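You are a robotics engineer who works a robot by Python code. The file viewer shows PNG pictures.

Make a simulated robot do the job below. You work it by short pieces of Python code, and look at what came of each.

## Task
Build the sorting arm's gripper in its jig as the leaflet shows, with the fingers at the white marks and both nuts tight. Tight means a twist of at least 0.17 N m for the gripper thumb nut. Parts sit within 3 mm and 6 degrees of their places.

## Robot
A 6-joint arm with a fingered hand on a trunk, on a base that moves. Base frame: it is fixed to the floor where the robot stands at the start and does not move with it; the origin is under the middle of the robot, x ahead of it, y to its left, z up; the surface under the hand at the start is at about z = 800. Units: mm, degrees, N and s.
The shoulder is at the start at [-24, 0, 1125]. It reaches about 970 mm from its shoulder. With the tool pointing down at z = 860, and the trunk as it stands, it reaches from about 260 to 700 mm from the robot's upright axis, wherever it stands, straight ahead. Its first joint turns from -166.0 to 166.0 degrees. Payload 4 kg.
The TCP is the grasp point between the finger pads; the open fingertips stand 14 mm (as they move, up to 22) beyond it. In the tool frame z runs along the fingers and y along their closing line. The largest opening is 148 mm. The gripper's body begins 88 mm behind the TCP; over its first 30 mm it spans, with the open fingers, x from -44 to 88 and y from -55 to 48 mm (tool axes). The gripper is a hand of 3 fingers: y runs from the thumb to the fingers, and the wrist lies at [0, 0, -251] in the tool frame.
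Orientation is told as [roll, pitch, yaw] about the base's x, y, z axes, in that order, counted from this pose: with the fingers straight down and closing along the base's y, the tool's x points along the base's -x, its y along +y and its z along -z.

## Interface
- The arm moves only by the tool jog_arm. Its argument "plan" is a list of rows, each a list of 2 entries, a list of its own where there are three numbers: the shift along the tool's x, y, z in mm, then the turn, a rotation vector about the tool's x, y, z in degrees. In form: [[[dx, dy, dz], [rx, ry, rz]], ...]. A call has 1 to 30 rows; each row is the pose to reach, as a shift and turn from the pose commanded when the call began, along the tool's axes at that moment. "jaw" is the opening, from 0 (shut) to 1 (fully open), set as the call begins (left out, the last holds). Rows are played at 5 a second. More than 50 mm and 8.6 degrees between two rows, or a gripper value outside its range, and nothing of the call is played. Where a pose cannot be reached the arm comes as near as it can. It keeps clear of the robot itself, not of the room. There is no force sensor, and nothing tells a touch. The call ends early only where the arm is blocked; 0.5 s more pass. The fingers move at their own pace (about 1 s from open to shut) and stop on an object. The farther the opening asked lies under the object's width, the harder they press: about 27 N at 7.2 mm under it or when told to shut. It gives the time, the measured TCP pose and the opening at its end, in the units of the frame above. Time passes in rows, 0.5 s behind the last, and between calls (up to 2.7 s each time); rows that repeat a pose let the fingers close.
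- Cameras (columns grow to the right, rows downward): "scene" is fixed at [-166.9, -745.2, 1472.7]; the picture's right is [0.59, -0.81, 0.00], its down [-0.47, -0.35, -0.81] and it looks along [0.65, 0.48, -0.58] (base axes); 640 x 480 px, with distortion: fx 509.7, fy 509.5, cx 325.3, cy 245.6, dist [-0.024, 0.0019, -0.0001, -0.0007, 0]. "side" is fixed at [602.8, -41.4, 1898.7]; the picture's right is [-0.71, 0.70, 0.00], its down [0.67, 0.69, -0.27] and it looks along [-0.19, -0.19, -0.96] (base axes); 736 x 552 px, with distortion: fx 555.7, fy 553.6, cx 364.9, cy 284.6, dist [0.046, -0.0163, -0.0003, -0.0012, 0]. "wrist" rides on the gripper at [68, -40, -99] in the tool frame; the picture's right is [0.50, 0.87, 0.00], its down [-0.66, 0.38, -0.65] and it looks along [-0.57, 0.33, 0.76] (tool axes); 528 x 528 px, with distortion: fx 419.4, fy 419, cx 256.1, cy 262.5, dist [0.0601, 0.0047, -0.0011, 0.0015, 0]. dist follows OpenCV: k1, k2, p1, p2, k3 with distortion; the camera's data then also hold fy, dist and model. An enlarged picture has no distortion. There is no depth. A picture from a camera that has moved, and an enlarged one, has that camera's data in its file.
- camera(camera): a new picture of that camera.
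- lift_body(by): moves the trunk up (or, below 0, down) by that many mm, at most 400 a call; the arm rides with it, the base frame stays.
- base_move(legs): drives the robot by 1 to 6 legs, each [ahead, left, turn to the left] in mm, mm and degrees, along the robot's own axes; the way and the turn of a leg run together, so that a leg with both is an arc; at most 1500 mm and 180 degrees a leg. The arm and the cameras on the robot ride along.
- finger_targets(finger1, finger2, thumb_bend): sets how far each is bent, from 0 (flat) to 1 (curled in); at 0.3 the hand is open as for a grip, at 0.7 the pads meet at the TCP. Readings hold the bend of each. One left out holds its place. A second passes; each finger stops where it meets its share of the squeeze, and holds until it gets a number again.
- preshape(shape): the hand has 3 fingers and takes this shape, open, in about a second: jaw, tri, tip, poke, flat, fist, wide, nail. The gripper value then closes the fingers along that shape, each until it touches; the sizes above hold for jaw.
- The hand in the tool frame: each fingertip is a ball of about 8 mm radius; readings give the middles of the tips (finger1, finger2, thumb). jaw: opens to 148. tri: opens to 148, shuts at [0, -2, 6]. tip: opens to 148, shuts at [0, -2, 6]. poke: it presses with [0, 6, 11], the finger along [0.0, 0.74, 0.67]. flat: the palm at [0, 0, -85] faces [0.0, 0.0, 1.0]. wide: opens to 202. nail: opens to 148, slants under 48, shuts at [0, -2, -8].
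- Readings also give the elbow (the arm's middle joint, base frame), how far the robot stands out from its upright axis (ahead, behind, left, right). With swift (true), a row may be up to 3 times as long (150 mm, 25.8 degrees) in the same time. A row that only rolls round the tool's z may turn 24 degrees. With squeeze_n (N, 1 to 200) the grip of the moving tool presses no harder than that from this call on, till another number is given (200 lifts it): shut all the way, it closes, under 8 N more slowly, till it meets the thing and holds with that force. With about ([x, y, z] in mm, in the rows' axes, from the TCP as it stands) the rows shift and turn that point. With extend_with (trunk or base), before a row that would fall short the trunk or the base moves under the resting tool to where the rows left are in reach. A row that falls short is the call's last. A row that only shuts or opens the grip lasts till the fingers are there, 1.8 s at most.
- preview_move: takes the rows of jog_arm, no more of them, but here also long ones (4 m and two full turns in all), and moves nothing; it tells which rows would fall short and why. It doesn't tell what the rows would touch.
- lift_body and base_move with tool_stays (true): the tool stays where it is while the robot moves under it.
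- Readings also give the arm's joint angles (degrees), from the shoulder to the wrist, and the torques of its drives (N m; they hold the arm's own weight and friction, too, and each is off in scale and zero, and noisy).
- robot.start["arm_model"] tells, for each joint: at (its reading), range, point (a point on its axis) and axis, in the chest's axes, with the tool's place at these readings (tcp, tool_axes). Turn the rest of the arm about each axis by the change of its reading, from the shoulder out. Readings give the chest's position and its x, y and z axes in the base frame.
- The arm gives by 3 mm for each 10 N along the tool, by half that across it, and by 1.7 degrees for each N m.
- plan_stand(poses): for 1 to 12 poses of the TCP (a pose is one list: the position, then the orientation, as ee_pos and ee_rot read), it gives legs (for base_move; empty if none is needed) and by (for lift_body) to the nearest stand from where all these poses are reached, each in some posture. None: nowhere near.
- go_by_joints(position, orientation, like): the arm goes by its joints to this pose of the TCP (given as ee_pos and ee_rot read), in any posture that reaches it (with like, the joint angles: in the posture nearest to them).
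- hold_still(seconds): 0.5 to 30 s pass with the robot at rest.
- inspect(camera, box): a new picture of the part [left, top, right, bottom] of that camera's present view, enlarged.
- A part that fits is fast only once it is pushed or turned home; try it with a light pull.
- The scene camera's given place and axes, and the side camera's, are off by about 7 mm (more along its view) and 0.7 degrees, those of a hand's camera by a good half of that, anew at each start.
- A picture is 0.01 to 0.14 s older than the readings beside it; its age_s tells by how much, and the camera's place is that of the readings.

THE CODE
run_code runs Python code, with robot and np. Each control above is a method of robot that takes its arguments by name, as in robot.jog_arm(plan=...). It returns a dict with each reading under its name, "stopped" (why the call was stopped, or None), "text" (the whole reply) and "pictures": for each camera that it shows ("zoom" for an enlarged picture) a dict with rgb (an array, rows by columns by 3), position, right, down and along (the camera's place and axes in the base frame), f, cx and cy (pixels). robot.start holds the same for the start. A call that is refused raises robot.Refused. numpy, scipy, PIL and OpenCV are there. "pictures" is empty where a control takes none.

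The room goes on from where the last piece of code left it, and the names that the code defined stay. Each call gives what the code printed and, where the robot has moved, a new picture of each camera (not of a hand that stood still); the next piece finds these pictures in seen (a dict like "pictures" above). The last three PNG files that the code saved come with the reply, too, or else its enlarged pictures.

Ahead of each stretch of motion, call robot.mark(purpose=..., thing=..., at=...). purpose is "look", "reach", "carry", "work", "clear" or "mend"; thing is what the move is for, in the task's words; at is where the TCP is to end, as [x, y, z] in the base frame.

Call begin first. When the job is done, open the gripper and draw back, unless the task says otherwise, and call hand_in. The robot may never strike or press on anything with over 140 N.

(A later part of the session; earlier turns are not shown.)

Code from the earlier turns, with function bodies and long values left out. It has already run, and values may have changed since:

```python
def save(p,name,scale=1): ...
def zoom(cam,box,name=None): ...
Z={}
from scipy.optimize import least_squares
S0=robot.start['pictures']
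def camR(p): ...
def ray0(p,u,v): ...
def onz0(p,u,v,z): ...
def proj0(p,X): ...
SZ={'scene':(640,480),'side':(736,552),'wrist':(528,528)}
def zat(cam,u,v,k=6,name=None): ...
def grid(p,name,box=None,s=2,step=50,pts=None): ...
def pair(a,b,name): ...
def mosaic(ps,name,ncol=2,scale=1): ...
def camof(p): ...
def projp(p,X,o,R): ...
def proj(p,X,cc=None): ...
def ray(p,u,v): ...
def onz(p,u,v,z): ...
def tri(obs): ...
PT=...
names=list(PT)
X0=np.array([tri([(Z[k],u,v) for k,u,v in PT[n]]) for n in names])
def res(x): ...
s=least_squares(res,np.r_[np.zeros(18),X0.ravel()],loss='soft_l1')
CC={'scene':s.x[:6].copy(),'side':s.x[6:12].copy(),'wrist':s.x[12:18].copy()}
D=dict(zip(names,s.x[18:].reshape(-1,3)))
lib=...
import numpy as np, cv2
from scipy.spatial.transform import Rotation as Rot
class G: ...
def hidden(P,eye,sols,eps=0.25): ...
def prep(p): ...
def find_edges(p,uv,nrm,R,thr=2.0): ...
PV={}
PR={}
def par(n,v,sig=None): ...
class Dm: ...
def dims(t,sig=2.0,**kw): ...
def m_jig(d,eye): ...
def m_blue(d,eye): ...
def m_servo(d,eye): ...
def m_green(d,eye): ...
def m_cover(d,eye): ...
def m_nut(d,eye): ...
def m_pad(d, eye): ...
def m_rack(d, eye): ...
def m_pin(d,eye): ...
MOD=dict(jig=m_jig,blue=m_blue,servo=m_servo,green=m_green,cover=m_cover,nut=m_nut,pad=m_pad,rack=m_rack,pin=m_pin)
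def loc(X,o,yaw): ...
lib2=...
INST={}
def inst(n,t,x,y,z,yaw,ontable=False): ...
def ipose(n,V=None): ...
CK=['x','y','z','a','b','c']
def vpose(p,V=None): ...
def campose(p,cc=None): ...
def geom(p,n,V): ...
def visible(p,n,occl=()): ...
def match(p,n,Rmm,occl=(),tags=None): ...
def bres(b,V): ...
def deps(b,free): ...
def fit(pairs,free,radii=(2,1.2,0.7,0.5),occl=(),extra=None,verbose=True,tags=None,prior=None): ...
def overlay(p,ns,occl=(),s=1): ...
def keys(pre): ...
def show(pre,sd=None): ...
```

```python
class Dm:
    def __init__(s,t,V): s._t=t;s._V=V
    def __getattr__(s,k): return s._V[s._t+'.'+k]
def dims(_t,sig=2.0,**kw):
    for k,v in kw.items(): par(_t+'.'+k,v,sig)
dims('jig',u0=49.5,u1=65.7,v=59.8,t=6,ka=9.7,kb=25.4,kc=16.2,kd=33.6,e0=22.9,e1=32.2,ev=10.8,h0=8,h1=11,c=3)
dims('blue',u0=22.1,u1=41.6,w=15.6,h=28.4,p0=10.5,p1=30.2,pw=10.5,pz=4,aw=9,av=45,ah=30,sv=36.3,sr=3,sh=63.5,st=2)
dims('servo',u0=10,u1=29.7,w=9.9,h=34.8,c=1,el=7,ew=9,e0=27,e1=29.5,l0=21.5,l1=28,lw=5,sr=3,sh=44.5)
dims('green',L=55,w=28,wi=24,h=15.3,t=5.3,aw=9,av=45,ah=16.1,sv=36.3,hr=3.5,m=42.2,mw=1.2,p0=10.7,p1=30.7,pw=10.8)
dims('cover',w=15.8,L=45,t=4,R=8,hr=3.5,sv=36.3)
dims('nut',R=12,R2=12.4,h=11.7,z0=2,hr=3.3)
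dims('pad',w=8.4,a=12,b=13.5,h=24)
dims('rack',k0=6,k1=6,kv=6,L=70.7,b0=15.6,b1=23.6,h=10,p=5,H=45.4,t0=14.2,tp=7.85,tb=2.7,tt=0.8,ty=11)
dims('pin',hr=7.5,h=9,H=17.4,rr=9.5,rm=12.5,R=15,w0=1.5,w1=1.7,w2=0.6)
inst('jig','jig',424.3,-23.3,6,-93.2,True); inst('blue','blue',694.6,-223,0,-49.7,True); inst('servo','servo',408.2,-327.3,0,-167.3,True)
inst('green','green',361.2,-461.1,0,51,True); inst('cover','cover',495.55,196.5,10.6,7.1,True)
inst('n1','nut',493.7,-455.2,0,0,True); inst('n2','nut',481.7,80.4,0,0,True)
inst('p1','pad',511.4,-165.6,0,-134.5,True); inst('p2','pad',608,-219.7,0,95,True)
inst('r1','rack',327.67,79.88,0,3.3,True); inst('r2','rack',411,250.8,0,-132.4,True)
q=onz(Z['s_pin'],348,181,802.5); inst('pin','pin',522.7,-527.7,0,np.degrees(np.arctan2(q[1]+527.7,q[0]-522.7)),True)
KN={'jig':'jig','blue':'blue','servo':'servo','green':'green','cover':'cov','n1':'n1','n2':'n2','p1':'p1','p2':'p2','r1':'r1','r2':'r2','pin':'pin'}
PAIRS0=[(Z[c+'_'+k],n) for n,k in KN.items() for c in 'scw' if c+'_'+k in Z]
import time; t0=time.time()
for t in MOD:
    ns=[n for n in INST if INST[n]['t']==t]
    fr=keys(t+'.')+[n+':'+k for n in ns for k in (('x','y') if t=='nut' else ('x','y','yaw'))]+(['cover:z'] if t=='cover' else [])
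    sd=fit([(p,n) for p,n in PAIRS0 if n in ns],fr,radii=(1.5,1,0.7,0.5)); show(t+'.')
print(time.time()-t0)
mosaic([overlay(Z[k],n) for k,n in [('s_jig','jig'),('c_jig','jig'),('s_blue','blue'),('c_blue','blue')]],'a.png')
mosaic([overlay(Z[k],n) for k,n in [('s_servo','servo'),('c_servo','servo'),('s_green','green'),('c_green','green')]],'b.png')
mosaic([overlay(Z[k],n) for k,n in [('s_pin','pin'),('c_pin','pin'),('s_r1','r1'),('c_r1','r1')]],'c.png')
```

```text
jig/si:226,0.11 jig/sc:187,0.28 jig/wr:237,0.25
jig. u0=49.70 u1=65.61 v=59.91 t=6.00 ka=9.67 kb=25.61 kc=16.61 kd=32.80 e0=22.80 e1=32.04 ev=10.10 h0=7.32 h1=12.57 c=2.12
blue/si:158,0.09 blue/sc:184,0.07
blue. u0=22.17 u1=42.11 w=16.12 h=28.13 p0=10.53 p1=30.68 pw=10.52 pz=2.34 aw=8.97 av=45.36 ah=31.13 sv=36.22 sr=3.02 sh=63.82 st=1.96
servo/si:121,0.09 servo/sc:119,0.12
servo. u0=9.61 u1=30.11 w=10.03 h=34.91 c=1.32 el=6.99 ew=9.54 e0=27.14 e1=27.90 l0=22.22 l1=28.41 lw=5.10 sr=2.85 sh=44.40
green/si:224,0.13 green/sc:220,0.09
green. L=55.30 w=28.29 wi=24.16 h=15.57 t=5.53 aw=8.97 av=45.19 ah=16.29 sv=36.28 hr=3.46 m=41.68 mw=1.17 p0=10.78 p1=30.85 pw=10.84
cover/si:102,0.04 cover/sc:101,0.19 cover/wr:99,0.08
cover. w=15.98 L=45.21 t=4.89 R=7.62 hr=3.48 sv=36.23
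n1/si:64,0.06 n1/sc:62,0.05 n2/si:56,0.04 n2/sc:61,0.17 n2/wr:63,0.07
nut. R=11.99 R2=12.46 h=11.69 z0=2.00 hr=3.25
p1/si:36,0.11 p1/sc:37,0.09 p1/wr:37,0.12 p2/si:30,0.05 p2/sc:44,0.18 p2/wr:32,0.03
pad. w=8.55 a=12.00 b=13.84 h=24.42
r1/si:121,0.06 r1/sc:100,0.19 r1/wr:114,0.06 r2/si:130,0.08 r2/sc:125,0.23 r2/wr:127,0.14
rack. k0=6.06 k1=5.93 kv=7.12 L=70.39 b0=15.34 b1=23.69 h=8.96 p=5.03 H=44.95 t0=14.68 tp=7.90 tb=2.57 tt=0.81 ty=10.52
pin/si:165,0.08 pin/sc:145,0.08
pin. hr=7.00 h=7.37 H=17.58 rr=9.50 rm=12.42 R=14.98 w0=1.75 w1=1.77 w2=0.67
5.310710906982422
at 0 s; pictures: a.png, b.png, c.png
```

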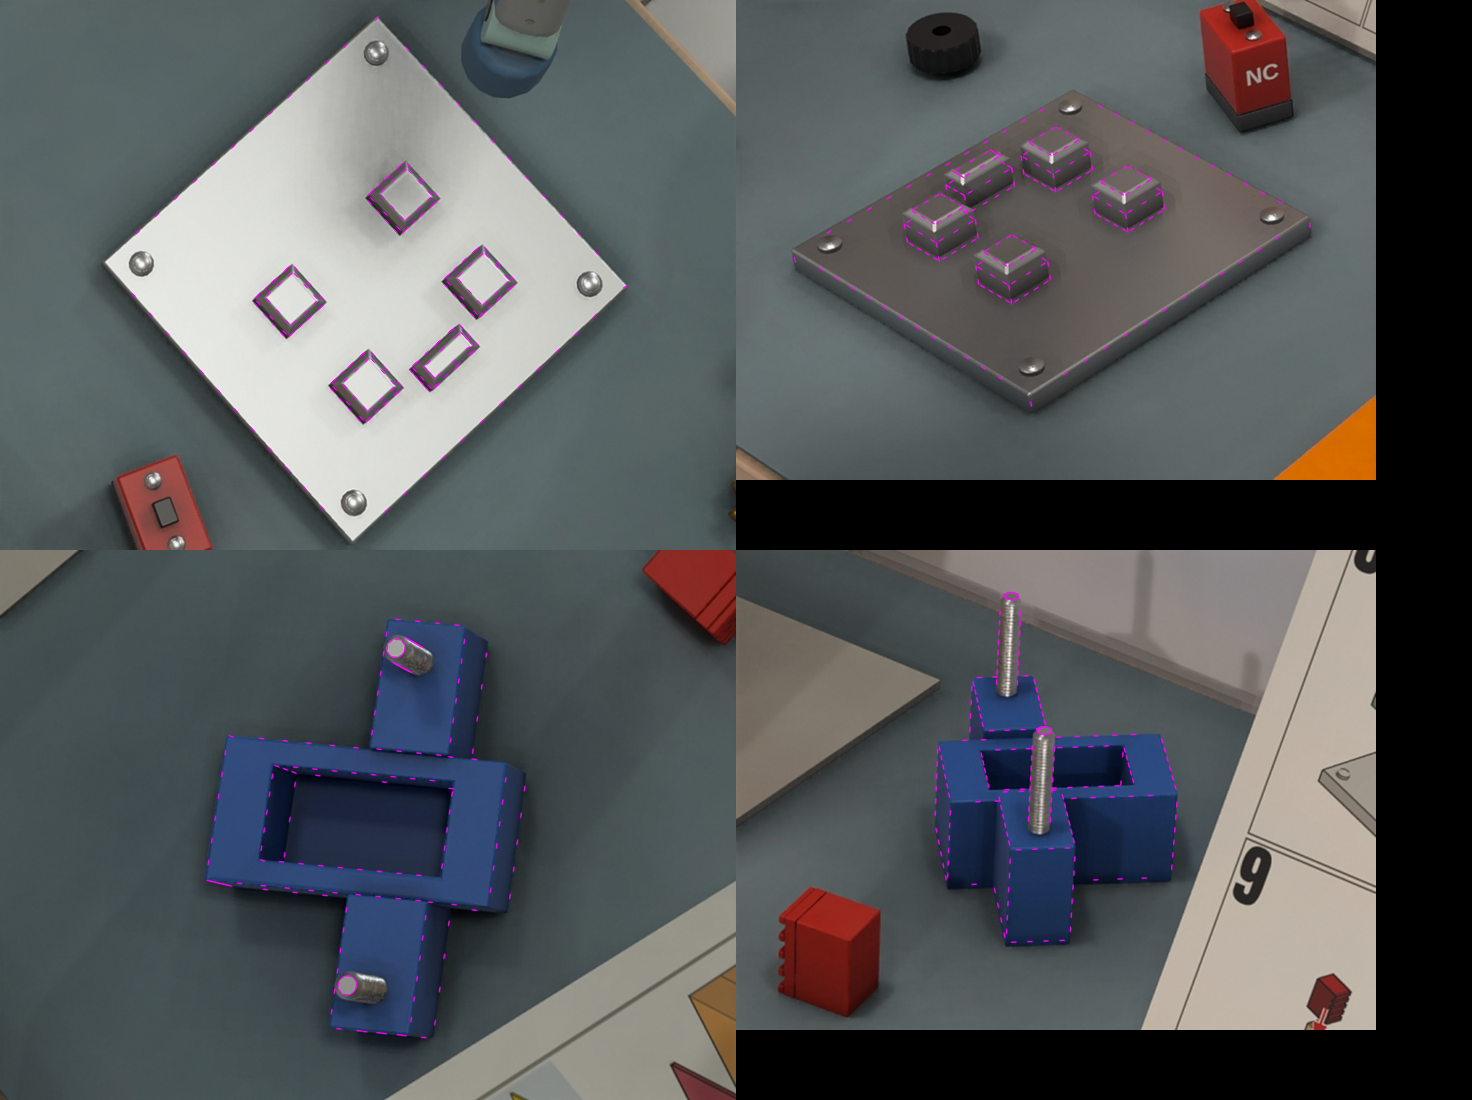

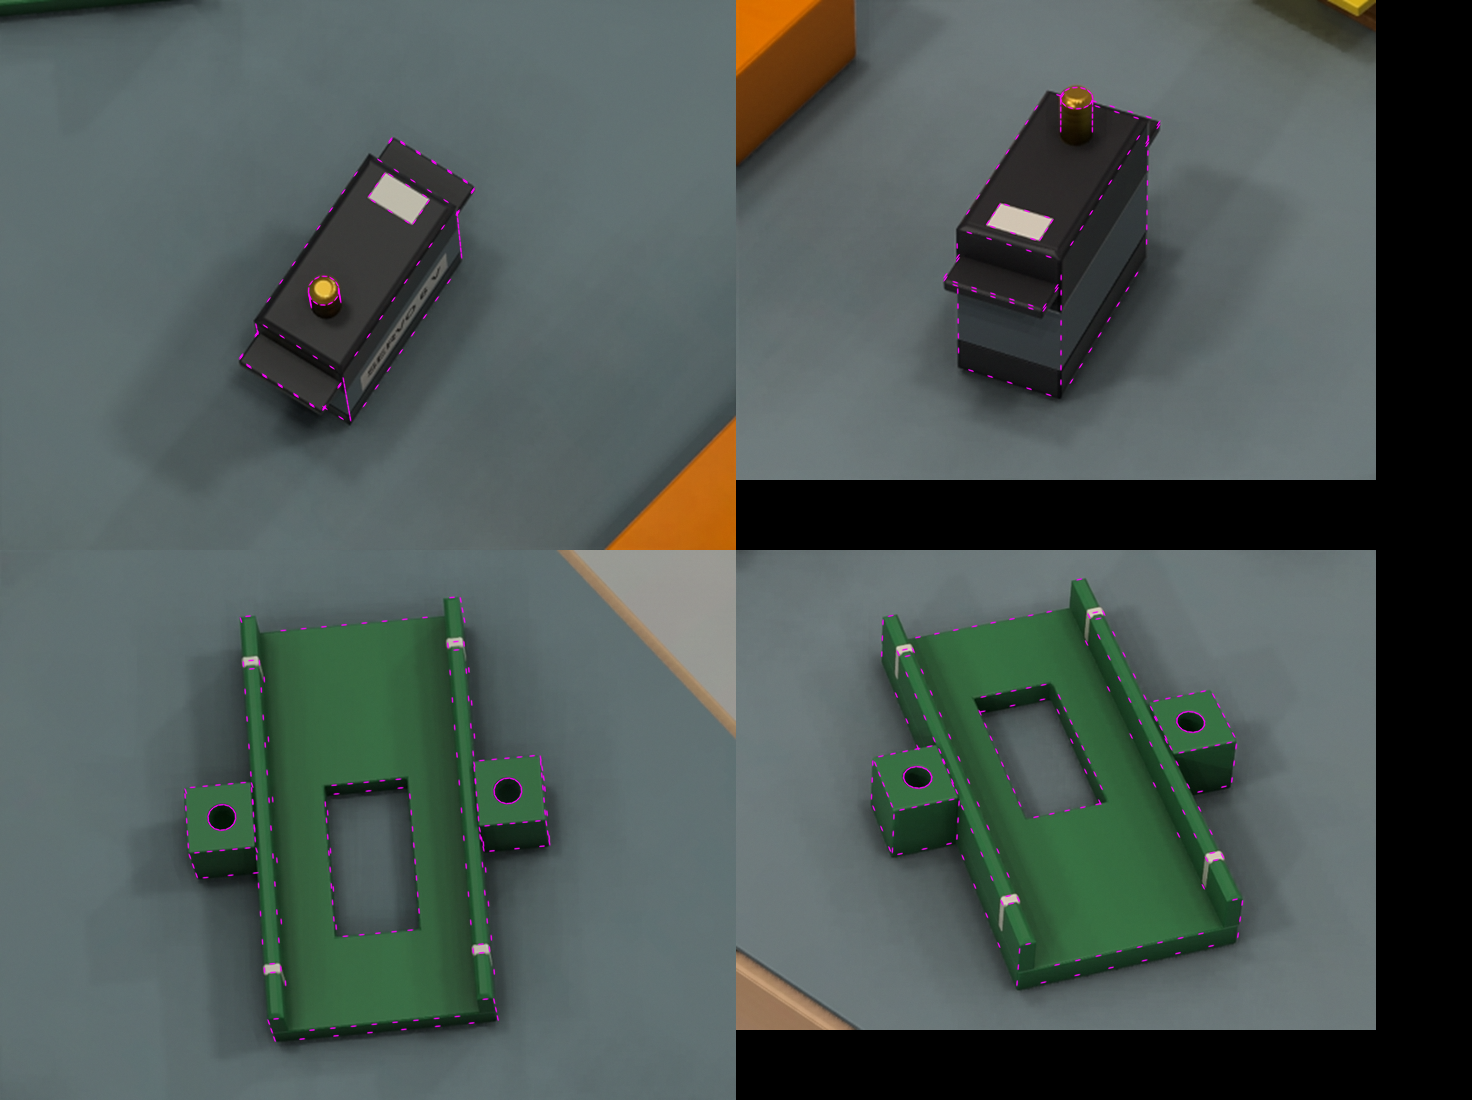

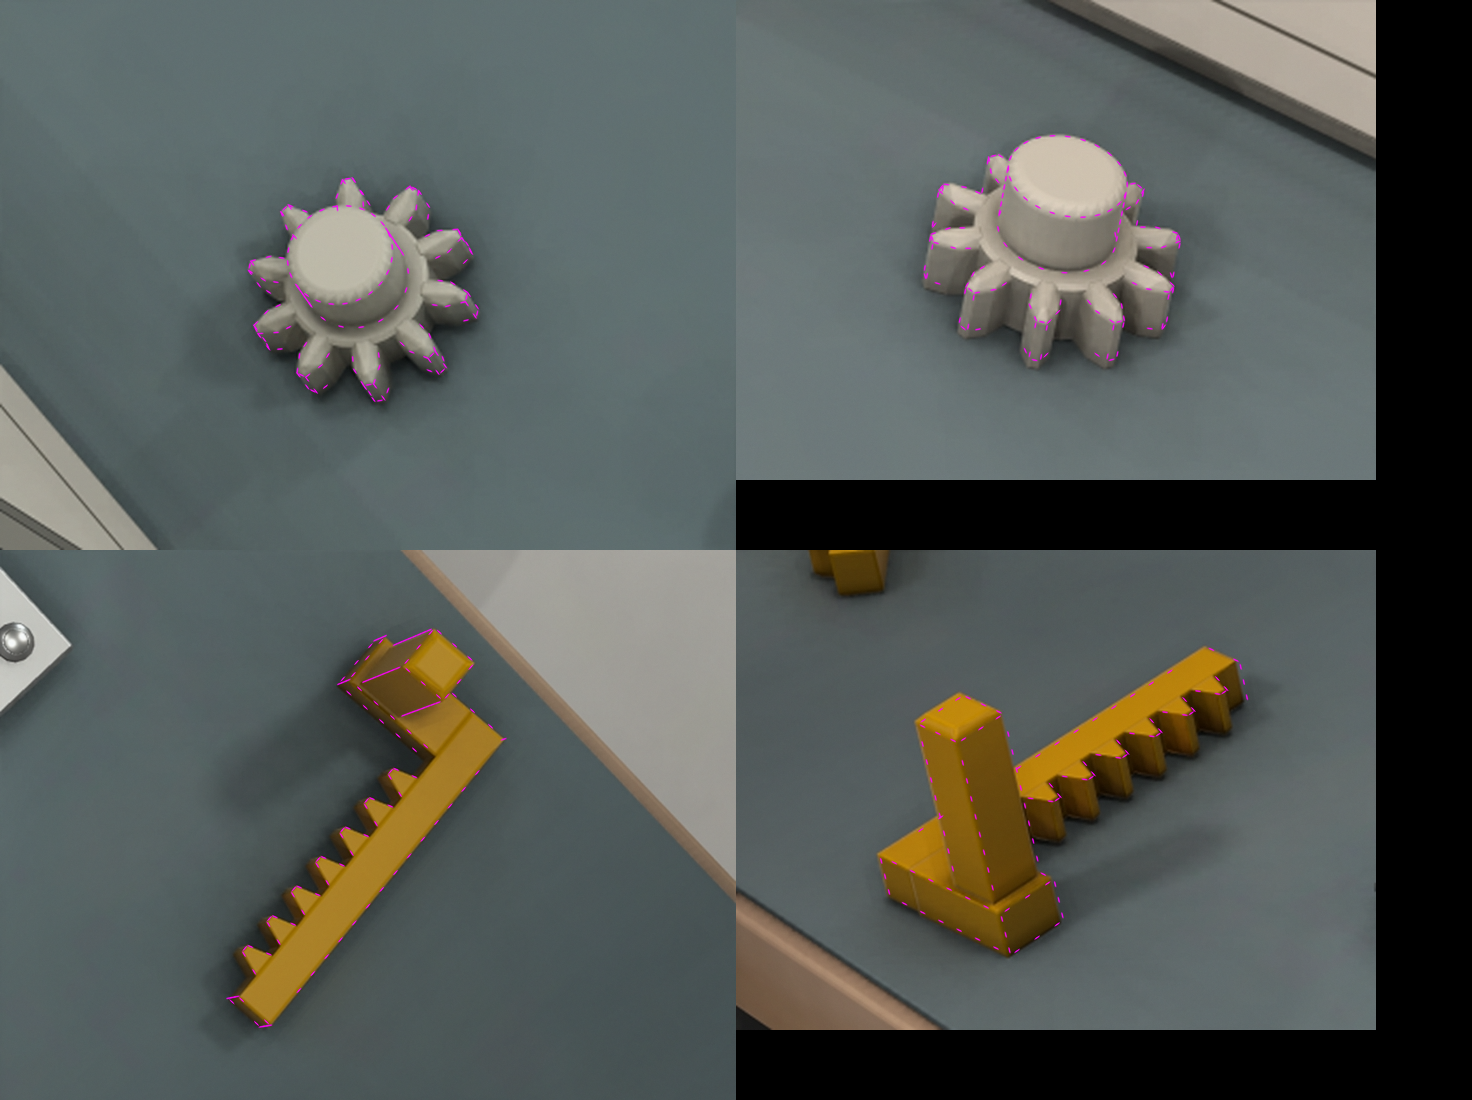

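```python
for k,v in {'blue.sv':36,'green.sv':36,'cover.sv':36,'green.L':55,'cover.L':45,'blue.av':45,'green.av':45}.items(): PR[k]=(v,0.05)
PR['rack.tp']=(7.854,0.005); PV['cover.t']=4; PV['cover:z']+=0.9; PV['servo.e0']=26; PV['servo.e1']=28.4
def tablefree():
    return [n+':'+k for n in KN for k in (('x','y') if INST[n]['t']=='nut' else ('x','y','yaw'))]+['cover:z']
DIMK=[k for t in MOD for k in keys(t+'.')]
t0=time.time()
sd=fit(PAIRS0,keys('cam.')+['T']+DIMK+tablefree(),radii=(0.8,0.6,0.5))
print(time.time()-t0,PV['T'],sd['T'])
for t in MOD: show(t+'.')
for c in ('scene','side','wrist'): show('cam.'+c,sd)
for n in KN: show(n+':',sd)
sc,si=S0['scene'],S0['side']
for nm,a,b in [('call bottom right',(307,247),(345,391)),('call top right',(351,118),(257,446)),('grip bottom left',(377,273),(277,332)),('grip top left',(427,137),(171,364)),('grip bottom right',(579,371),(153,187)),('table corner',(97,235),(611,475))]:
    print(nm,tri([(sc,*a),(si,*b)]))
print(onz(si,203,397,795),onz(si,400,255,795),onz(si,160,0,795))
print('wheel',onz(si,515,357,60),'body',onz(si,632,296,950),onz(si,560,245,950))
```

```text
jig/si:226,0.16 jig/sc:161,0.27 jig/wr:230,0.26 blue/si:156,0.06 blue/sc:186,0.06 servo/si:111,0.06 servo/sc:118,0.07 green/si:226,0.10 green/sc:221,0.07 cover/si:102,0.07 cover/sc:101,0.07 cover/wr:99,0.04 n1/si:63,0.04 n1/sc:62,0.03 n2/si:56,0.04 n2/sc:62,0.04 n2/wr:63,0.02 p1/si:36,0.11 p1/sc:37,0.05 p1/wr:37,0.07 p2/si:30,0.02 p2/sc:50,0.08 p2/wr:37,0.07 r1/si:121,0.05 r1/sc:110,0.10 r1/wr:114,0.06 r2/si:131,0.06 r2/sc:128,0.09 r2/wr:129,0.09 pin/si:164,0.06 pin/sc:144,0.08
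4.549089431762695 797.344159123751 2.1757111545764527
jig. u0=49.58 u1=65.06 v=59.38 t=6.00 ka=9.59 kb=25.47 kc=16.70 kd=32.42 e0=22.76 e1=31.94 ev=9.86 h0=7.55 h1=13.26 c=2.09
blue. u0=21.93 u1=41.83 w=15.99 h=29.67 p0=10.48 p1=30.51 pw=10.49 pz=2.73 aw=8.88 av=45.01 ah=32.60 sv=36.00 sr=2.99 sh=64.95 st=1.96
servo. u0=9.55 u1=29.80 w=10.02 h=35.26 c=1.45 el=7.01 ew=9.41 e0=25.70 e1=28.25 l0=22.10 l1=28.27 lw=5.06 sr=2.84 sh=44.74
green. L=55.00 w=28.10 wi=24.04 h=16.17 t=6.24 aw=8.92 av=44.99 ah=16.88 sv=36.01 hr=3.45 m=41.48 mw=1.16 p0=10.71 p1=30.74 pw=10.78
cover. w=15.90 L=44.98 t=4.83 R=7.55 hr=3.44 sv=36.01
nut. R=11.91 R2=12.38 h=12.50 z0=2.00 hr=3.23
pad. w=8.48 a=12.00 b=13.77 h=25.35
rack. k0=5.97 k1=6.00 kv=6.99 L=70.02 b0=15.48 b1=23.51 h=9.38 p=5.00 H=45.06 t0=14.56 tp=7.85 tb=2.71 tt=0.86 ty=10.38
pin. hr=6.96 h=8.40 H=18.55 rr=9.50 rm=12.40 R=14.85 w0=1.77 w1=1.74 w2=0.65
cam.scene x=-2.68(2.50) y=4.72(1.95) z=0.18(2.34) a=0.92(0.02) b=-0.39(0.13) c=-0.17(0.09)
cam.side x=-0.36(2.13) y=2.16(2.21) z=8.17(2.11) a=0.32(0.03) b=-0.15(0.05) c=-0.06(0.15)
cam.wrist x=-0.79(1.79) y=1.82(1.87) z=-2.18(2.30) a=0.04(0.03) b=-0.20(0.10) c=-0.12(0.12)
jig: x=424.72(2.05) y=-24.72(1.92) z=6.00 yaw=-93.09(0.17) rx=0.00 ry=0.00
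blue: x=692.66(1.99) y=-222.34(2.23) z=0.00 yaw=-49.90(0.17) rx=0.00 ry=0.00
servo: x=408.04(1.99) y=-326.44(1.91) z=0.00 yaw=-167.07(0.19) rx=0.00 ry=0.00
green: x=361.38(2.07) y=-459.63(1.89) z=0.00 yaw=51.26(0.17) rx=0.00 ry=0.00
cover: x=494.43(2.29) y=194.35(2.00) z=10.58(0.10) yaw=7.10(0.17) rx=0.00 ry=0.00
n1: x=493.26(2.07) y=-453.42(1.99) z=0.00 yaw=0.00 rx=0.00 ry=0.00
n2: x=480.78(2.15) y=78.87(1.97) z=0.00 yaw=0.00 rx=0.00 ry=0.00
p1: x=510.71(1.98) y=-165.83(1.99) z=0.00 yaw=-134.32(0.23) rx=0.00 ry=0.00
p2: x=606.64(1.98) y=-219.43(2.11) z=0.00 yaw=94.59(0.24) rx=0.00 ry=0.00
r1: x=327.50(2.14) y=78.58(1.88) z=0.00 yaw=3.41(0.18) rx=0.00 ry=0.00
r2: x=409.99(2.37) y=248.66(1.94) z=0.00 yaw=-132.17(0.17) rx=0.00 ry=0.00
pin: x=522.23(2.14) y=-525.57(2.02) z=0.00 yaw=-125.07(0.20) rx=0.00 ry=0.00
call bottom right [ 562.1  -142.84  805.3 ]
call top right [ 714.25 -151.   1064.87]
grip bottom left [ 577.61 -320.64  803.62]
grip top left [ 727.53 -328.58 1061.3 ]
grip bottom right [ 553.81 -740.09  802.4 ]
table corner [315.57 310.83 790.03]
[ 763.69 -327.03  795.  ] [ 285.12 -264.9   795.  ] [  235.11 -1112.3    795.  ]
wheel [ 56.26 100.77  60.  ] body [ 97.42 101.81 950.  ] [112.76 -46.01 950.  ]
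at 0 s; pictures: none, as the robot has not moved
```

```python
lib3=r'''
from scipy.interpolate import CubicSpline
from scipy.spatial.transform import Slerp
R0=np.diag([-1.,1,-1])
def Rof(rpy): return Rot.from_euler('xyz',rpy,degrees=True).as_matrix()@R0
def rpyof(R): return Rot.from_matrix(R@R0).as_euler('xyz',degrees=True)
ST=dict(p=np.array(robot.start['ee_pos'],float),rpy=np.array(robot.start['ee_rot'],float),last=robot.start)
def rows_of(poses):
    Rc=Rof(ST['rpy']); out=[]
    for q in poses:
        out.append([[float(v) for v in Rc.T@(np.array(q[:3])-ST['p'])],[float(v) for v in np.degrees(Rot.from_matrix(Rc.T@Rof(q[3:])).as_rotvec())]])
    return out
def cur(): return np.r_[ST['p'],ST['rpy']]
def rep(r):
    print('t=%.1f'%r['clock'],'stopped:',r['stopped'],'pos',r['ee_pos'],'rot',r['ee_rot'],'cmd',cur(),'gap',r['finger_gap'],'bend',r['bend'])
    print('   tips',r['fingertips'],'q',r['joint angles'],'tq',r['joint torques'])
def sync(r):
    ST['p']=np.array(r['ee_pos'],float); e=np.array(r['ee_rot'],float); e[2]+=360*np.round((ST['rpy'][2]-e[2])/360); ST['rpy']=e; ST['last']=r
LOG=[]
def play(poses,quiet=False,**kw):
    poses=[np.array(q,float) for q in poses]
    for i in range(0,len(poses),30):
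        ch=poses[i:i+30]
        r=robot.jog_arm(plan=rows_of(ch),**kw); kw.pop('jaw',None)
        ST['last']=r
        if r['stopped']: sync(r); print(r['text']); break
        ST['p']=ch[-1][:3].copy(); ST['rpy']=ch[-1][3:].copy()
    LOG.append((cur(),{k:v for k,v in r.items() if k!='pictures'}))
    if not quiet: rep(r)
    return r
def path(way,v=42,w=7.8,rad=40,vend=None,acc=16):
    """rounded polyline through 6-vectors from the commanded pose; eased steps of at most v mm and w degrees a row"""
    W=[cur()]+[np.array(q,float) for q in way]; pts=[W[0]]
    for i in range(1,len(W)-1):
        a,b,c=W[i-1],W[i],W[i+1]; la,lc=np.linalg.norm((b-a)[:3])+1e-6,np.linalg.norm((c-b)[:3])+1e-6
        A=b+(a-b)*min(0.5,rad/la); C=b+(c-b)*min(0.5,rad/lc)
        for t in np.linspace(0,1,12): pts.append((1-t)**2*A+2*t*(1-t)*b+t*t*C)
    pts.append(W[-1]); pts=np.array(pts); d=np.diff(pts,axis=0)
    s=np.r_[0,np.cumsum(np.maximum(np.linalg.norm(d[:,:3],axis=1),np.linalg.norm(d[:,3:],axis=1)*v/w)+1e-9)]
    L=s[-1]; n=1
    while True:
        st=np.minimum(v,np.minimum(acc*np.arange(1,n+1),(vend or acc*0.6)+acc*np.arange(n)[::-1]))
        if st.sum()>=L: break
        n+=1
    u=np.cumsum(st)*L/st.sum()
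    return [np.array([np.interp(x,s,pts[:,k]) for k in range(6)]) for x in u]
def P6(p,yaw,r=0,pi=0): return np.r_[p[0],p[1],p[2],r,pi,yaw]
def tipz(r): return 6+np.sqrt(89.6**2-(r-45)**2)-81.6
NV=[0]
def tagw(p,name,sig=(0.35,0.05)):
    r=ST['last']; p['jit']='j%s.'%name; p['tcp']=np.array(r['ee_pos'],float)
    if p['jit']+'x' not in PV:
        for k in CK: par(p['jit']+k,0,sig[0] if k in 'xyz' else sig[1])
    return p
def zbox(cam,X,full,margin=8,kmax=7):
    uv=proj(full,X); W,H=SZ[cam]; lo=uv.min(0)-margin; hi=uv.max(0)+margin
    lo=np.maximum(lo,0); hi=np.minimum(hi,[W,H]); c=(lo+hi)/2; k=min(W/max(hi[0]-lo[0],1),H/max(hi[1]-lo[1],1),kmax); k=max(k,1.0)
    w,h=W/k/2,H/k/2; c=np.clip(c,[w,h],[W-w,H-h])
    return zoom(cam,[c[0]-w,c[1]-h,c[0]+w,c[1]+h])
def ipts(n):
    t,R=ipose(n); ty=INST[n]['t']; return MOD[ty](Dm(ty,PV),np.array([100,30,200.])).out()[0]@R.T+t
def inview(full,n,cam):
    X=ipts(n); o,R=vpose(full); c=(X-o)@R.T
    if c[:,2].min()<20: return 0
    x=c[:,:2]/c[:,2:]; W,H=SZ[cam]; u=x*full['f']+[full['cx'],full['cy']]
    return np.mean((u[:,0]>0)&(u[:,0]<W)&(u[:,1]>0)&(u[:,1]<H))
FDIR=np.radians([30,150,270])
def handcaps(r=None,rad=11):
    r=r or ST['last']; R=Rof(r['ee_rot']); p=np.array(r['ee_pos']); out=[]
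    for t,a in zip(r['fingertips'],FDIR):
        t=np.array(t); k=t+[0,0,-16]; b=np.array([45*np.cos(a),45*np.sin(a),-88])
        out+=[(p+R@(t+[0,0,-2]),p+R@k,rad-0.5),(p+R@k,p+R@b,rad+1.5)]
    return out
def snap(cam,ns,name=None):
    full=robot.camera(camera=cam)['pictures'][cam]; out={'full':full}; caps=handcaps()
    if cam=='wrist': tagw(full,name)
    full['caps']=caps
    for n in ns:
        if inview(full,n,cam)>0.3:
            p=zbox(cam,ipts(n),full); p['caps']=caps
            if cam=='wrist': tagw(p,name)
            out[n]=p
    return out
'''
exec(lib3)
b=np.array([55,-110,0])
for nm,p,yaw in [('blue',(693,-222,833),-20),('pin',(522,-526,822),-30),('r1',(327,78,845),0),('jig',(424,-25,835),-64),('jighi',(424,-25,980),-64),('cover',(494,194,825),0)]:
    r=robot.preview_move(plan=rows_of([P6(np.array(p)-b,yaw)])); print(nm,r['text'][:300])
```

```text
blue every row is in reach
fingertips at the last pose, as now bent (base frame): [[585.0, -50.0, 828.0], [719.0, -98.0, 828.0], [610.0, -189.0, 828.0]]
pin every row is in reach
fingertips at the last pose, as now bent (base frame): [[426.0, -345.0, 817.0], [549.0, -416.0, 817.0], [426.0, -487.0, 817.0]]
r1 every row is in reach
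fingertips at the last pose, as now bent (base frame): [[201.0, 229.0, 840.0], [343.0, 229.0, 840.0], [272.0, 106.0, 840.0]]
jig every row is in reach
fingertips at the last pose, as now bent (base frame): [[375.0, 166.0, 830.0], [437.0, 39.0, 830.0], [295.0, 49.0, 830.0]]
jighi every row is in reach
fingertips at the last pose, as now bent (base frame): [[375.0, 166.0, 975.0], [437.0, 39.0, 975.0], [295.0, 49.0, 975.0]]
cover every row is in reach
fingertips at the last pose, as now bent (base frame): [[368.0, 345.0, 820.0], [510.0, 345.0, 820.0], [439.0, 222.0, 820.0]]
at 0 s; pictures: scene, wrist, side
```

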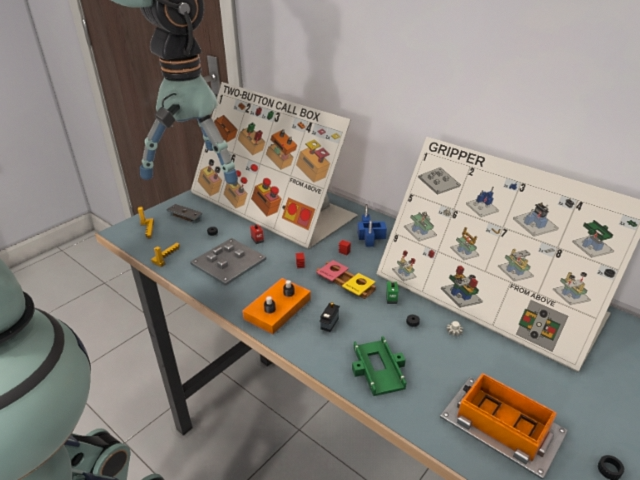

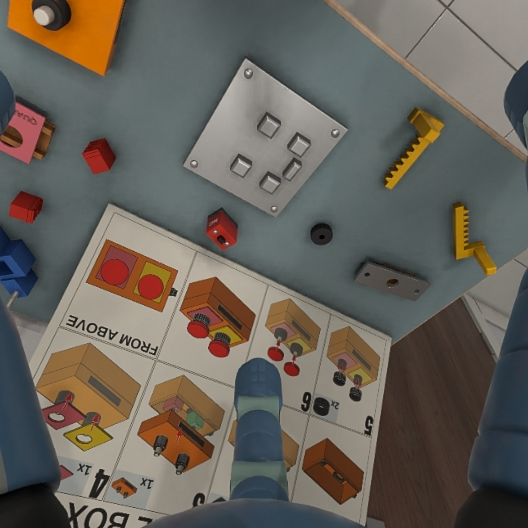

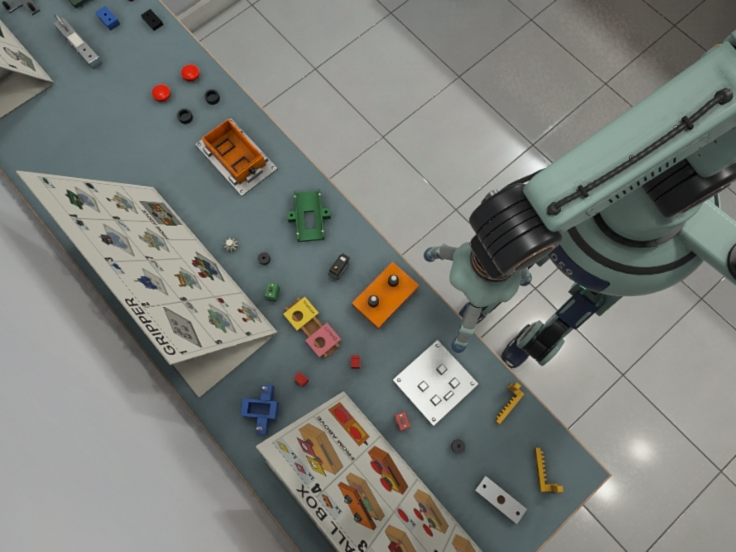

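```python
def tipsw(r=None):
    r=r or ST['last']; return np.array(r['ee_pos'])+np.array(r['fingertips'])@Rof(r['ee_rot']).T
def drawtips(p,r=None):
    im=p['rgb'].copy(); o,R=vpose(p)
    for t in tipsw(r):
        uv=proj(p,t)[0]; rad=8*p['f']/((t-o)@R[2]); cv2.circle(im,tuple((uv*16).round().astype(int)),int(rad*16),(255,255,0),1,cv2.LINE_AA,4)
    return im
T_=tipsw(); ims=[]
for cam,i in (('scene',0),('scene',2),('side',0),('side',2)):
    uv=proj(S0[cam],T_[i]+[0,0,12])[0]; p=zat(cam,*uv,9); Z['tip%s%d'%(cam,i)]=p; ims.append(drawtips(p))
mosaic(ims,'a.png')
p=zoom('scene',[505,293,578,355]); src=np.float32([[0,0]]*4)
save(p,'b.png'); Z['above']=p
save(drawtips(Z['w_thumb']),'c.png')
```

```text
at 0 s; pictures: a.png, b.png, c.png
```

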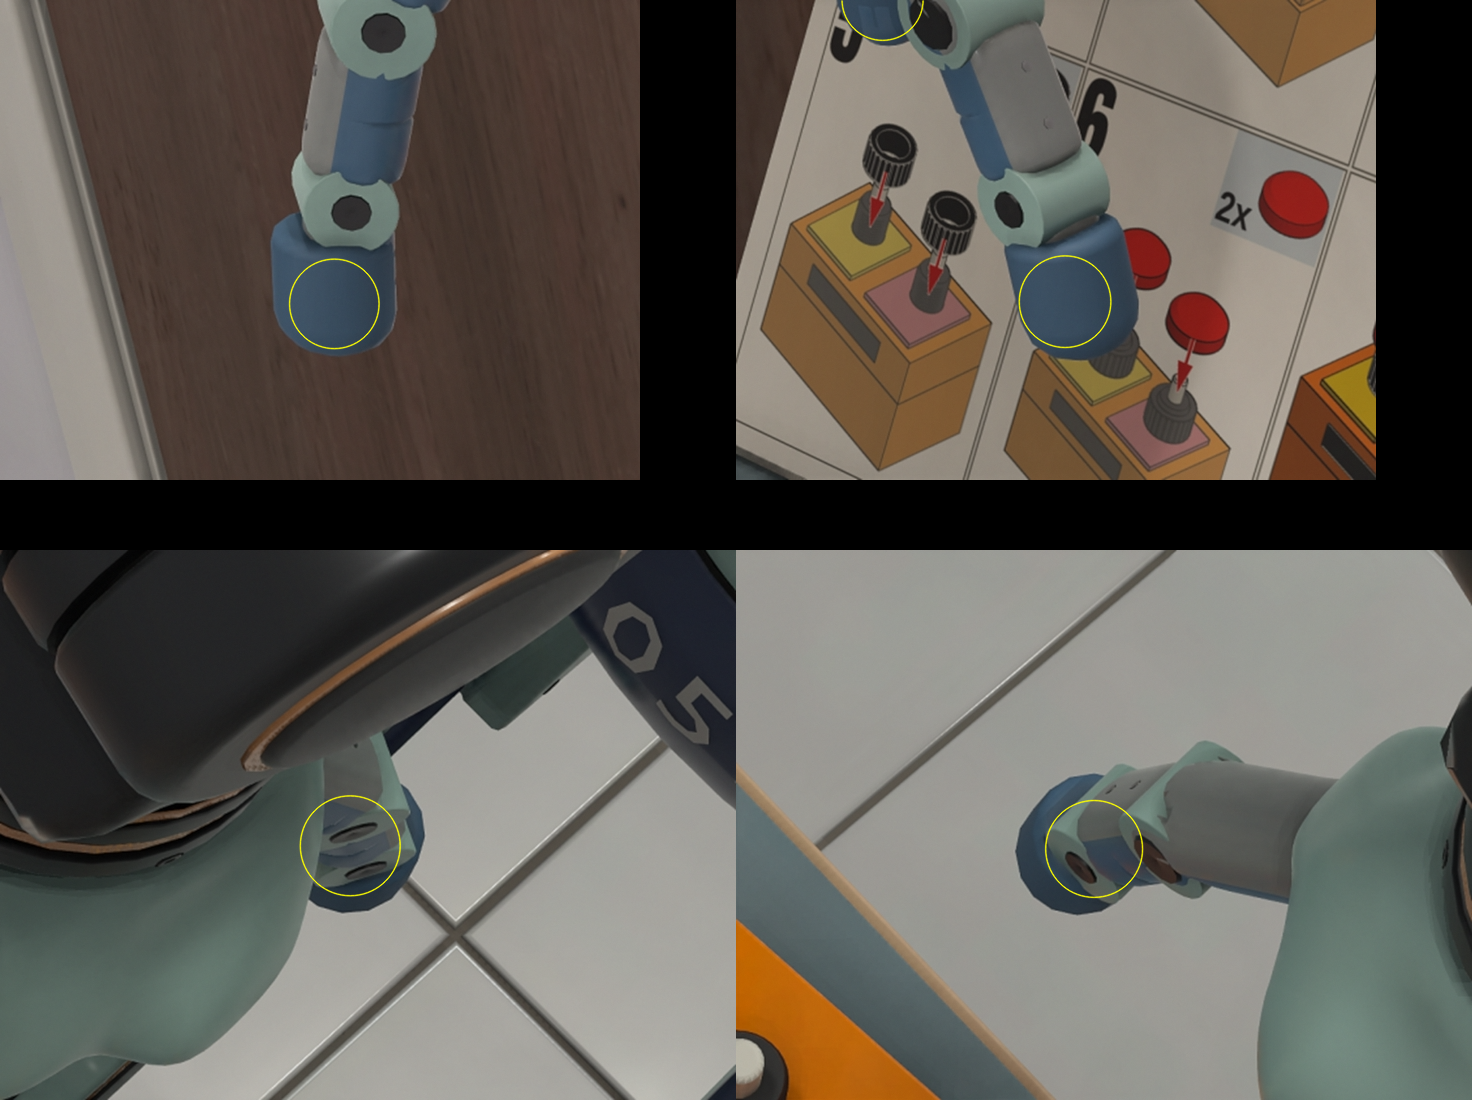

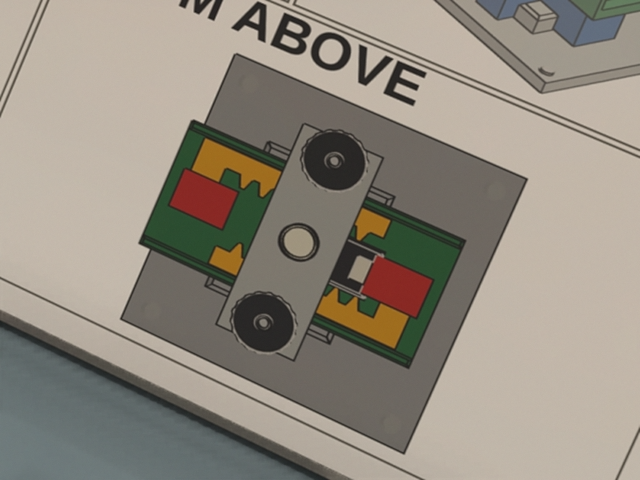

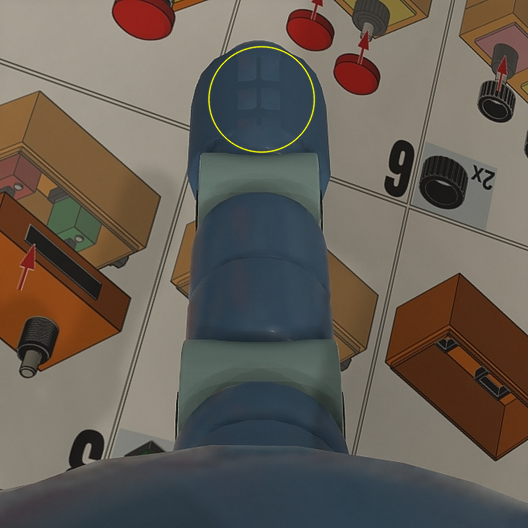

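```python
Hm=cv2.getPerspectiveTransform(np.float32([[235,54],[528,179],[405,453],[121,318]]),np.float32([[-49.5,59.5],[65,59.5],[65,-59.5],[-49.5,-59.5]]))
print(cv2.perspectiveTransform(np.float32([[[187,169],[170,205],[239,191],[205,137],[392,219],[434,279],[418,318],[394,349],[298,242],[334,161],[193,120],[466,240]]]),Hm)[0])
robot.mark(purpose='reach',thing='blue gripper base',at=[692,-223,834])
r=robot.base_move(legs=[[55,-110,0]]); sync(r); print(r['text'])
V1=snap('wrist',list(KN),'v1'); print(V1.keys())
```

```text
[[-48.92   8.32]
 [-49.43  -8.15]
 [-27.78   8.8 ]
 [-47.48  23.39]
 [ 27.25  23.59]
 [ 49.4    8.52]
 [ 49.85  -8.27]
 [ 46.59 -23.55]
 [ -0.37  -0.32]
 [ -0.23  35.55]
 [-54.18  27.81]
 [ 54.05  27.8 ]]
clock: 1.9
ee_pos: [389.0, -200.4, 1089.8]
ee_rot: [0.0, 0.0, 0.0]
finger_gap: 147.8
shape: jaw
bend: [0.3, 0.3, 0.3]
fingertips: [[71.2, 41.8, 6.4], [-71.5, 41.0, 6.2], [-0.3, -82.4, 5.1]]
joint angles: [15.4, -4.2, 0.0, 119.9, 2.4, 57.0, -106.6]
joint torques: [1.08, -9.49, 0.2, -5.8, 0.02, 0.27, -0.07]
elbow: [90.1, -113.6, 1494.6]
trunk travel left (down, up): [-275.0, 42.0]
robot x, y, heading: [54.0, -111.5, 0.1]
stands out: [417.0, 278.0, 350.0, 260.0]
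chest position: [2.9, -111.3, 1129.4]
chest axes: [[0.9912, 0.0001, -0.1324], [-0.0001, 1.0, 0.0005], [0.1324, -0.0005, 0.9912]]
dict_keys(['full', 'jig', 'blue', 'cover', 'n2', 'p1', 'p2'])
at 2 s; pictures: scene, wrist, side, 069_zoom.png, 070_zoom.png, 071_zoom.png
```

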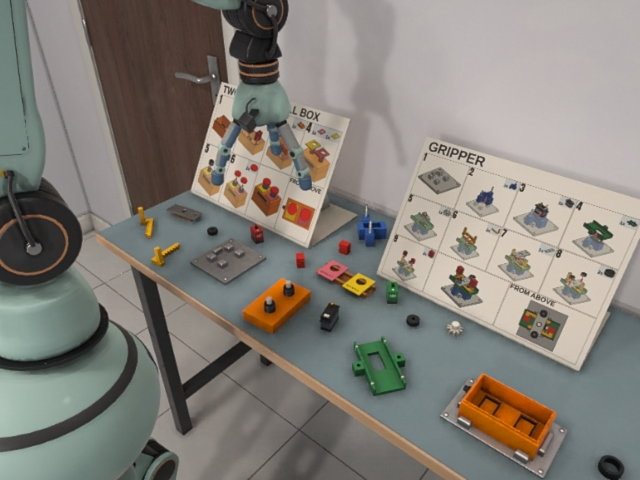

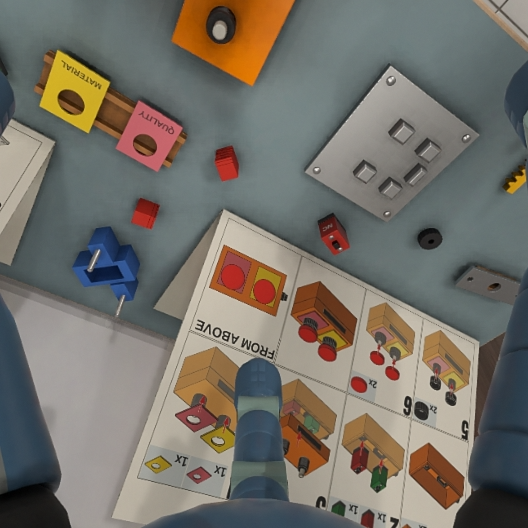

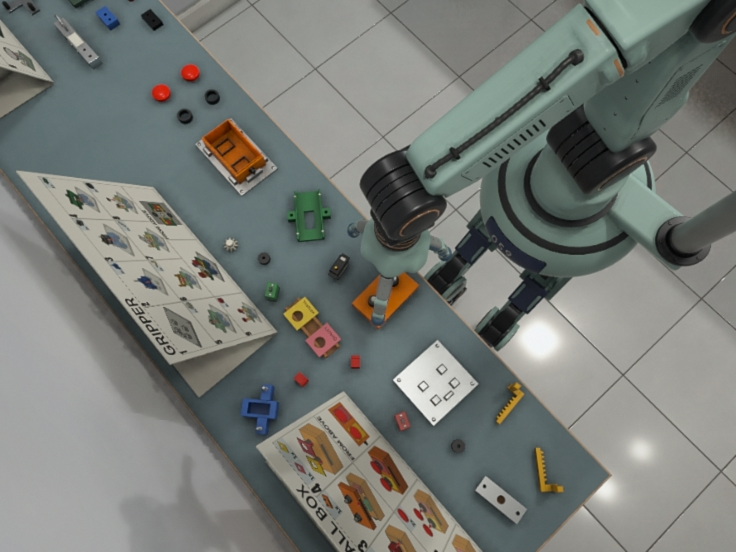

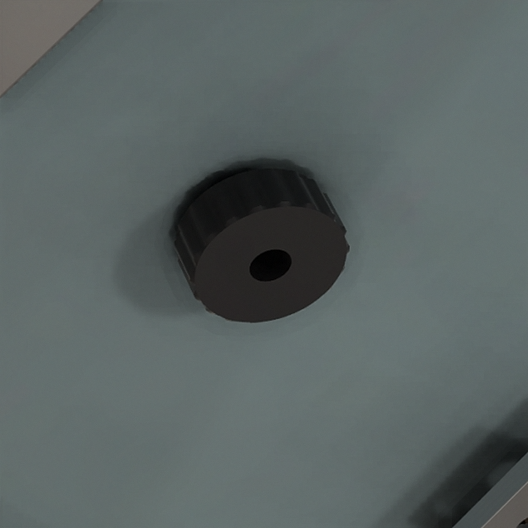

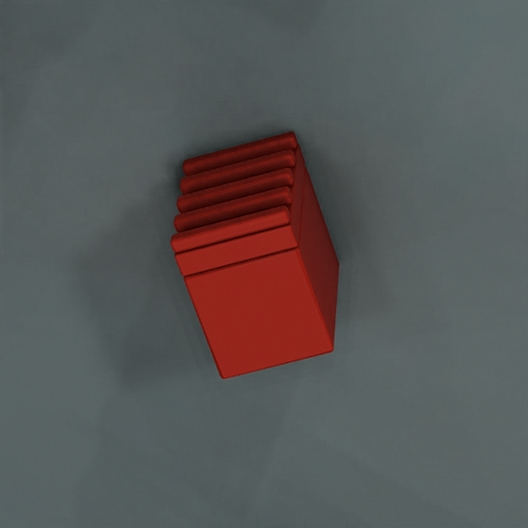

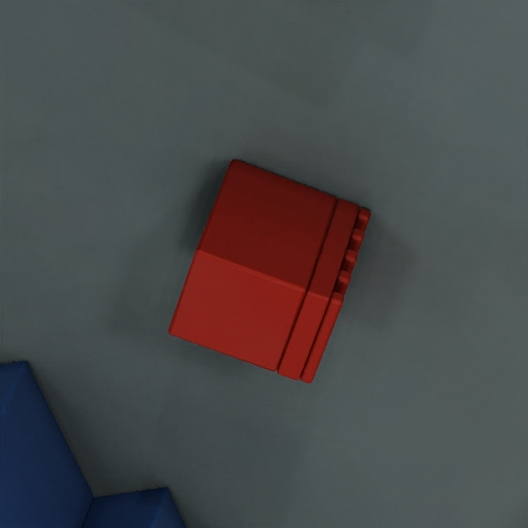

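```python
for k in ('w_jig','w_racks','w_left','w_r1','w_r2','w_cov','w_p1','w_p2','w_n2'):
    Z[k]['jit']='jv0.'; Z[k]['tcp']=np.array(robot.start['ee_pos'])
for k in CK: par('jv0.'+k,0,0.45 if k in 'xyz' else 0.05)
PAIRS=list(PAIRS0)+[(V1[n],n) for n in V1 if n not in('full','cover')]
ST['p']=np.array([389.0,-200.4,1089.3])
r=play(path([P6((600,-228,1000),-14),P6((690,-224,915),-20)],rad=80),jaw=0.51)
V2=snap('wrist',list(KN),'v2'); print(V2.keys())
save(overlay(V2['blue'],'blue'),'a.png')
print(V2['full']['position'],V2['full']['right'],V2['full']['along'])
```

```text
t=4.6 stopped: None pos [689.7, -225.3, 913.7] rot [-0.2, 0.1, -20.1] cmd [ 690. -224.  915.    0.    0.  -20.] gap 74.8 bend [0.5, 0.5, 0.5]
   tips [[39.5, 22.7, 6.0], [-40.7, 23.3, 6.3], [0.3, -45.1, 5.6]] q [9.9, 51.9, 0.0, 56.9, 1.2, 63.8, -80.3] tq [1.27, -25.16, 0.26, -6.17, 0.03, 0.24, 0.0]
dict_keys(['full', 'blue'])
[ 612.  -238.7 1012.6] [-0.17  0.98 -0.  ] [ 0.64  0.11 -0.76]
at 5 s; pictures: scene, wrist, side, a.png
```

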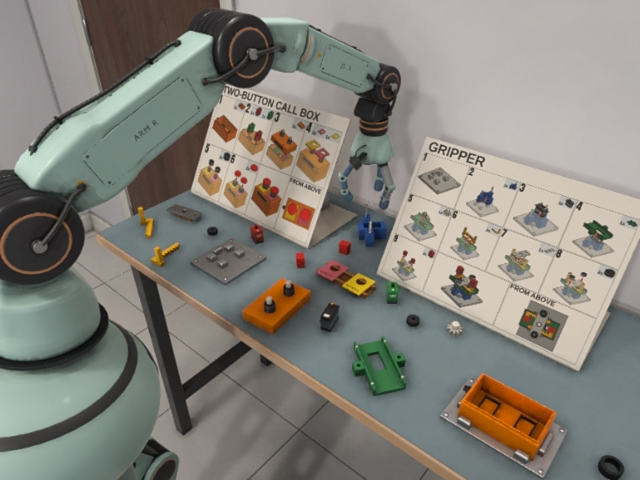

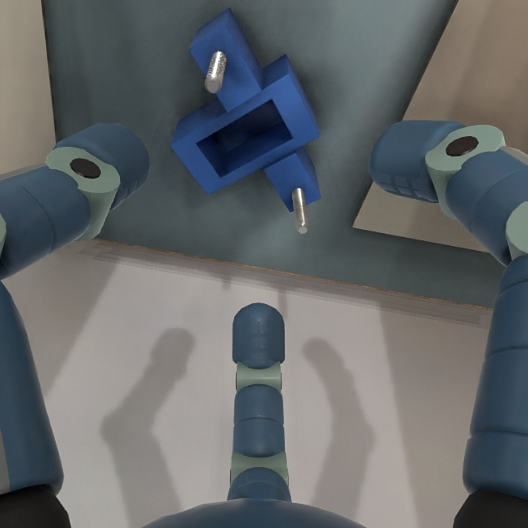

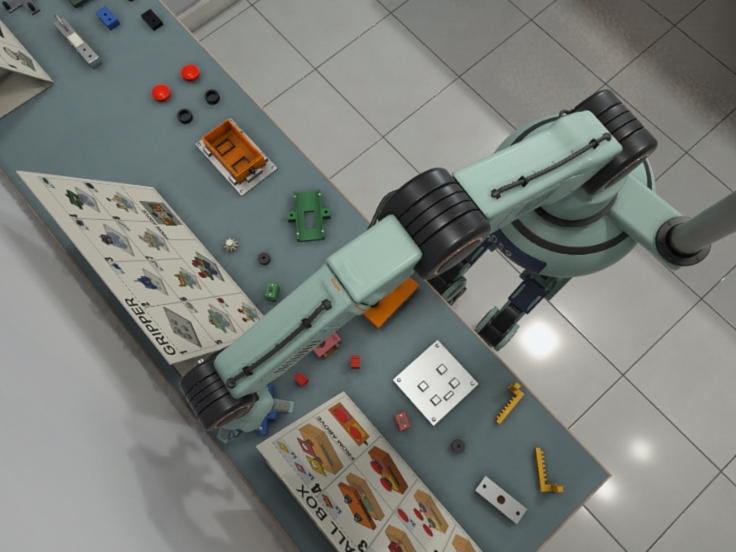

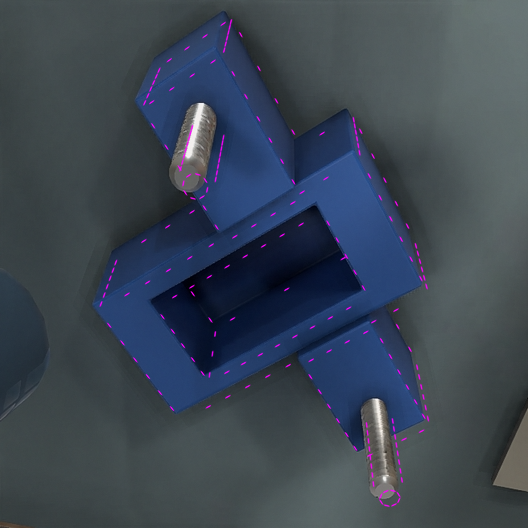

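```python
np.set_printoptions(precision=4)
for p,r in ((S0['wrist'],robot.start),(V2['full'],ST['last'])):
    R=Rof(r['ee_rot']); print(R.T@(np.array(p['position'])-r['ee_pos']),(camR(p)@R).ravel())
np.set_printoptions(precision=2)
RM=camR(S0['wrist'])@Rof([0,0,0])
ims=[]
for i,t in enumerate(tipsw()):
    X=t+np.array([[a,b,c] for a in(-14,14) for b in (-14,14) for c in (-10,22)])
    p=zbox('wrist',X,V2['full'],margin=0); V2['tip%d'%i]=p; ims.append(drawtips(p))
mosaic(ims,'a.png',3)
fs=robot.camera(camera='scene')['pictures']['scene']
X=np.concatenate([t+np.array([[a,b,c] for a in(-14,14) for b in (-14,14) for c in (-10,22)]) for t in tipsw()])
V2['ctips']=zbox('scene',X,fs,margin=2); save(drawtips(V2['ctips']),'b.png',1.5)
```

```text
[ 68.3 -39.6 -99.4] [ 0.4992  0.8665 -0.0012 -0.6557  0.3769 -0.6542 -0.5664  0.3273  0.7563]
[ 68.5351 -39.6308 -98.6428] [ 0.5024  0.8646  0.0013 -0.6543  0.3812 -0.6531 -0.5652  0.3273  0.7573]
at 5 s; pictures: a.png, b.png
```

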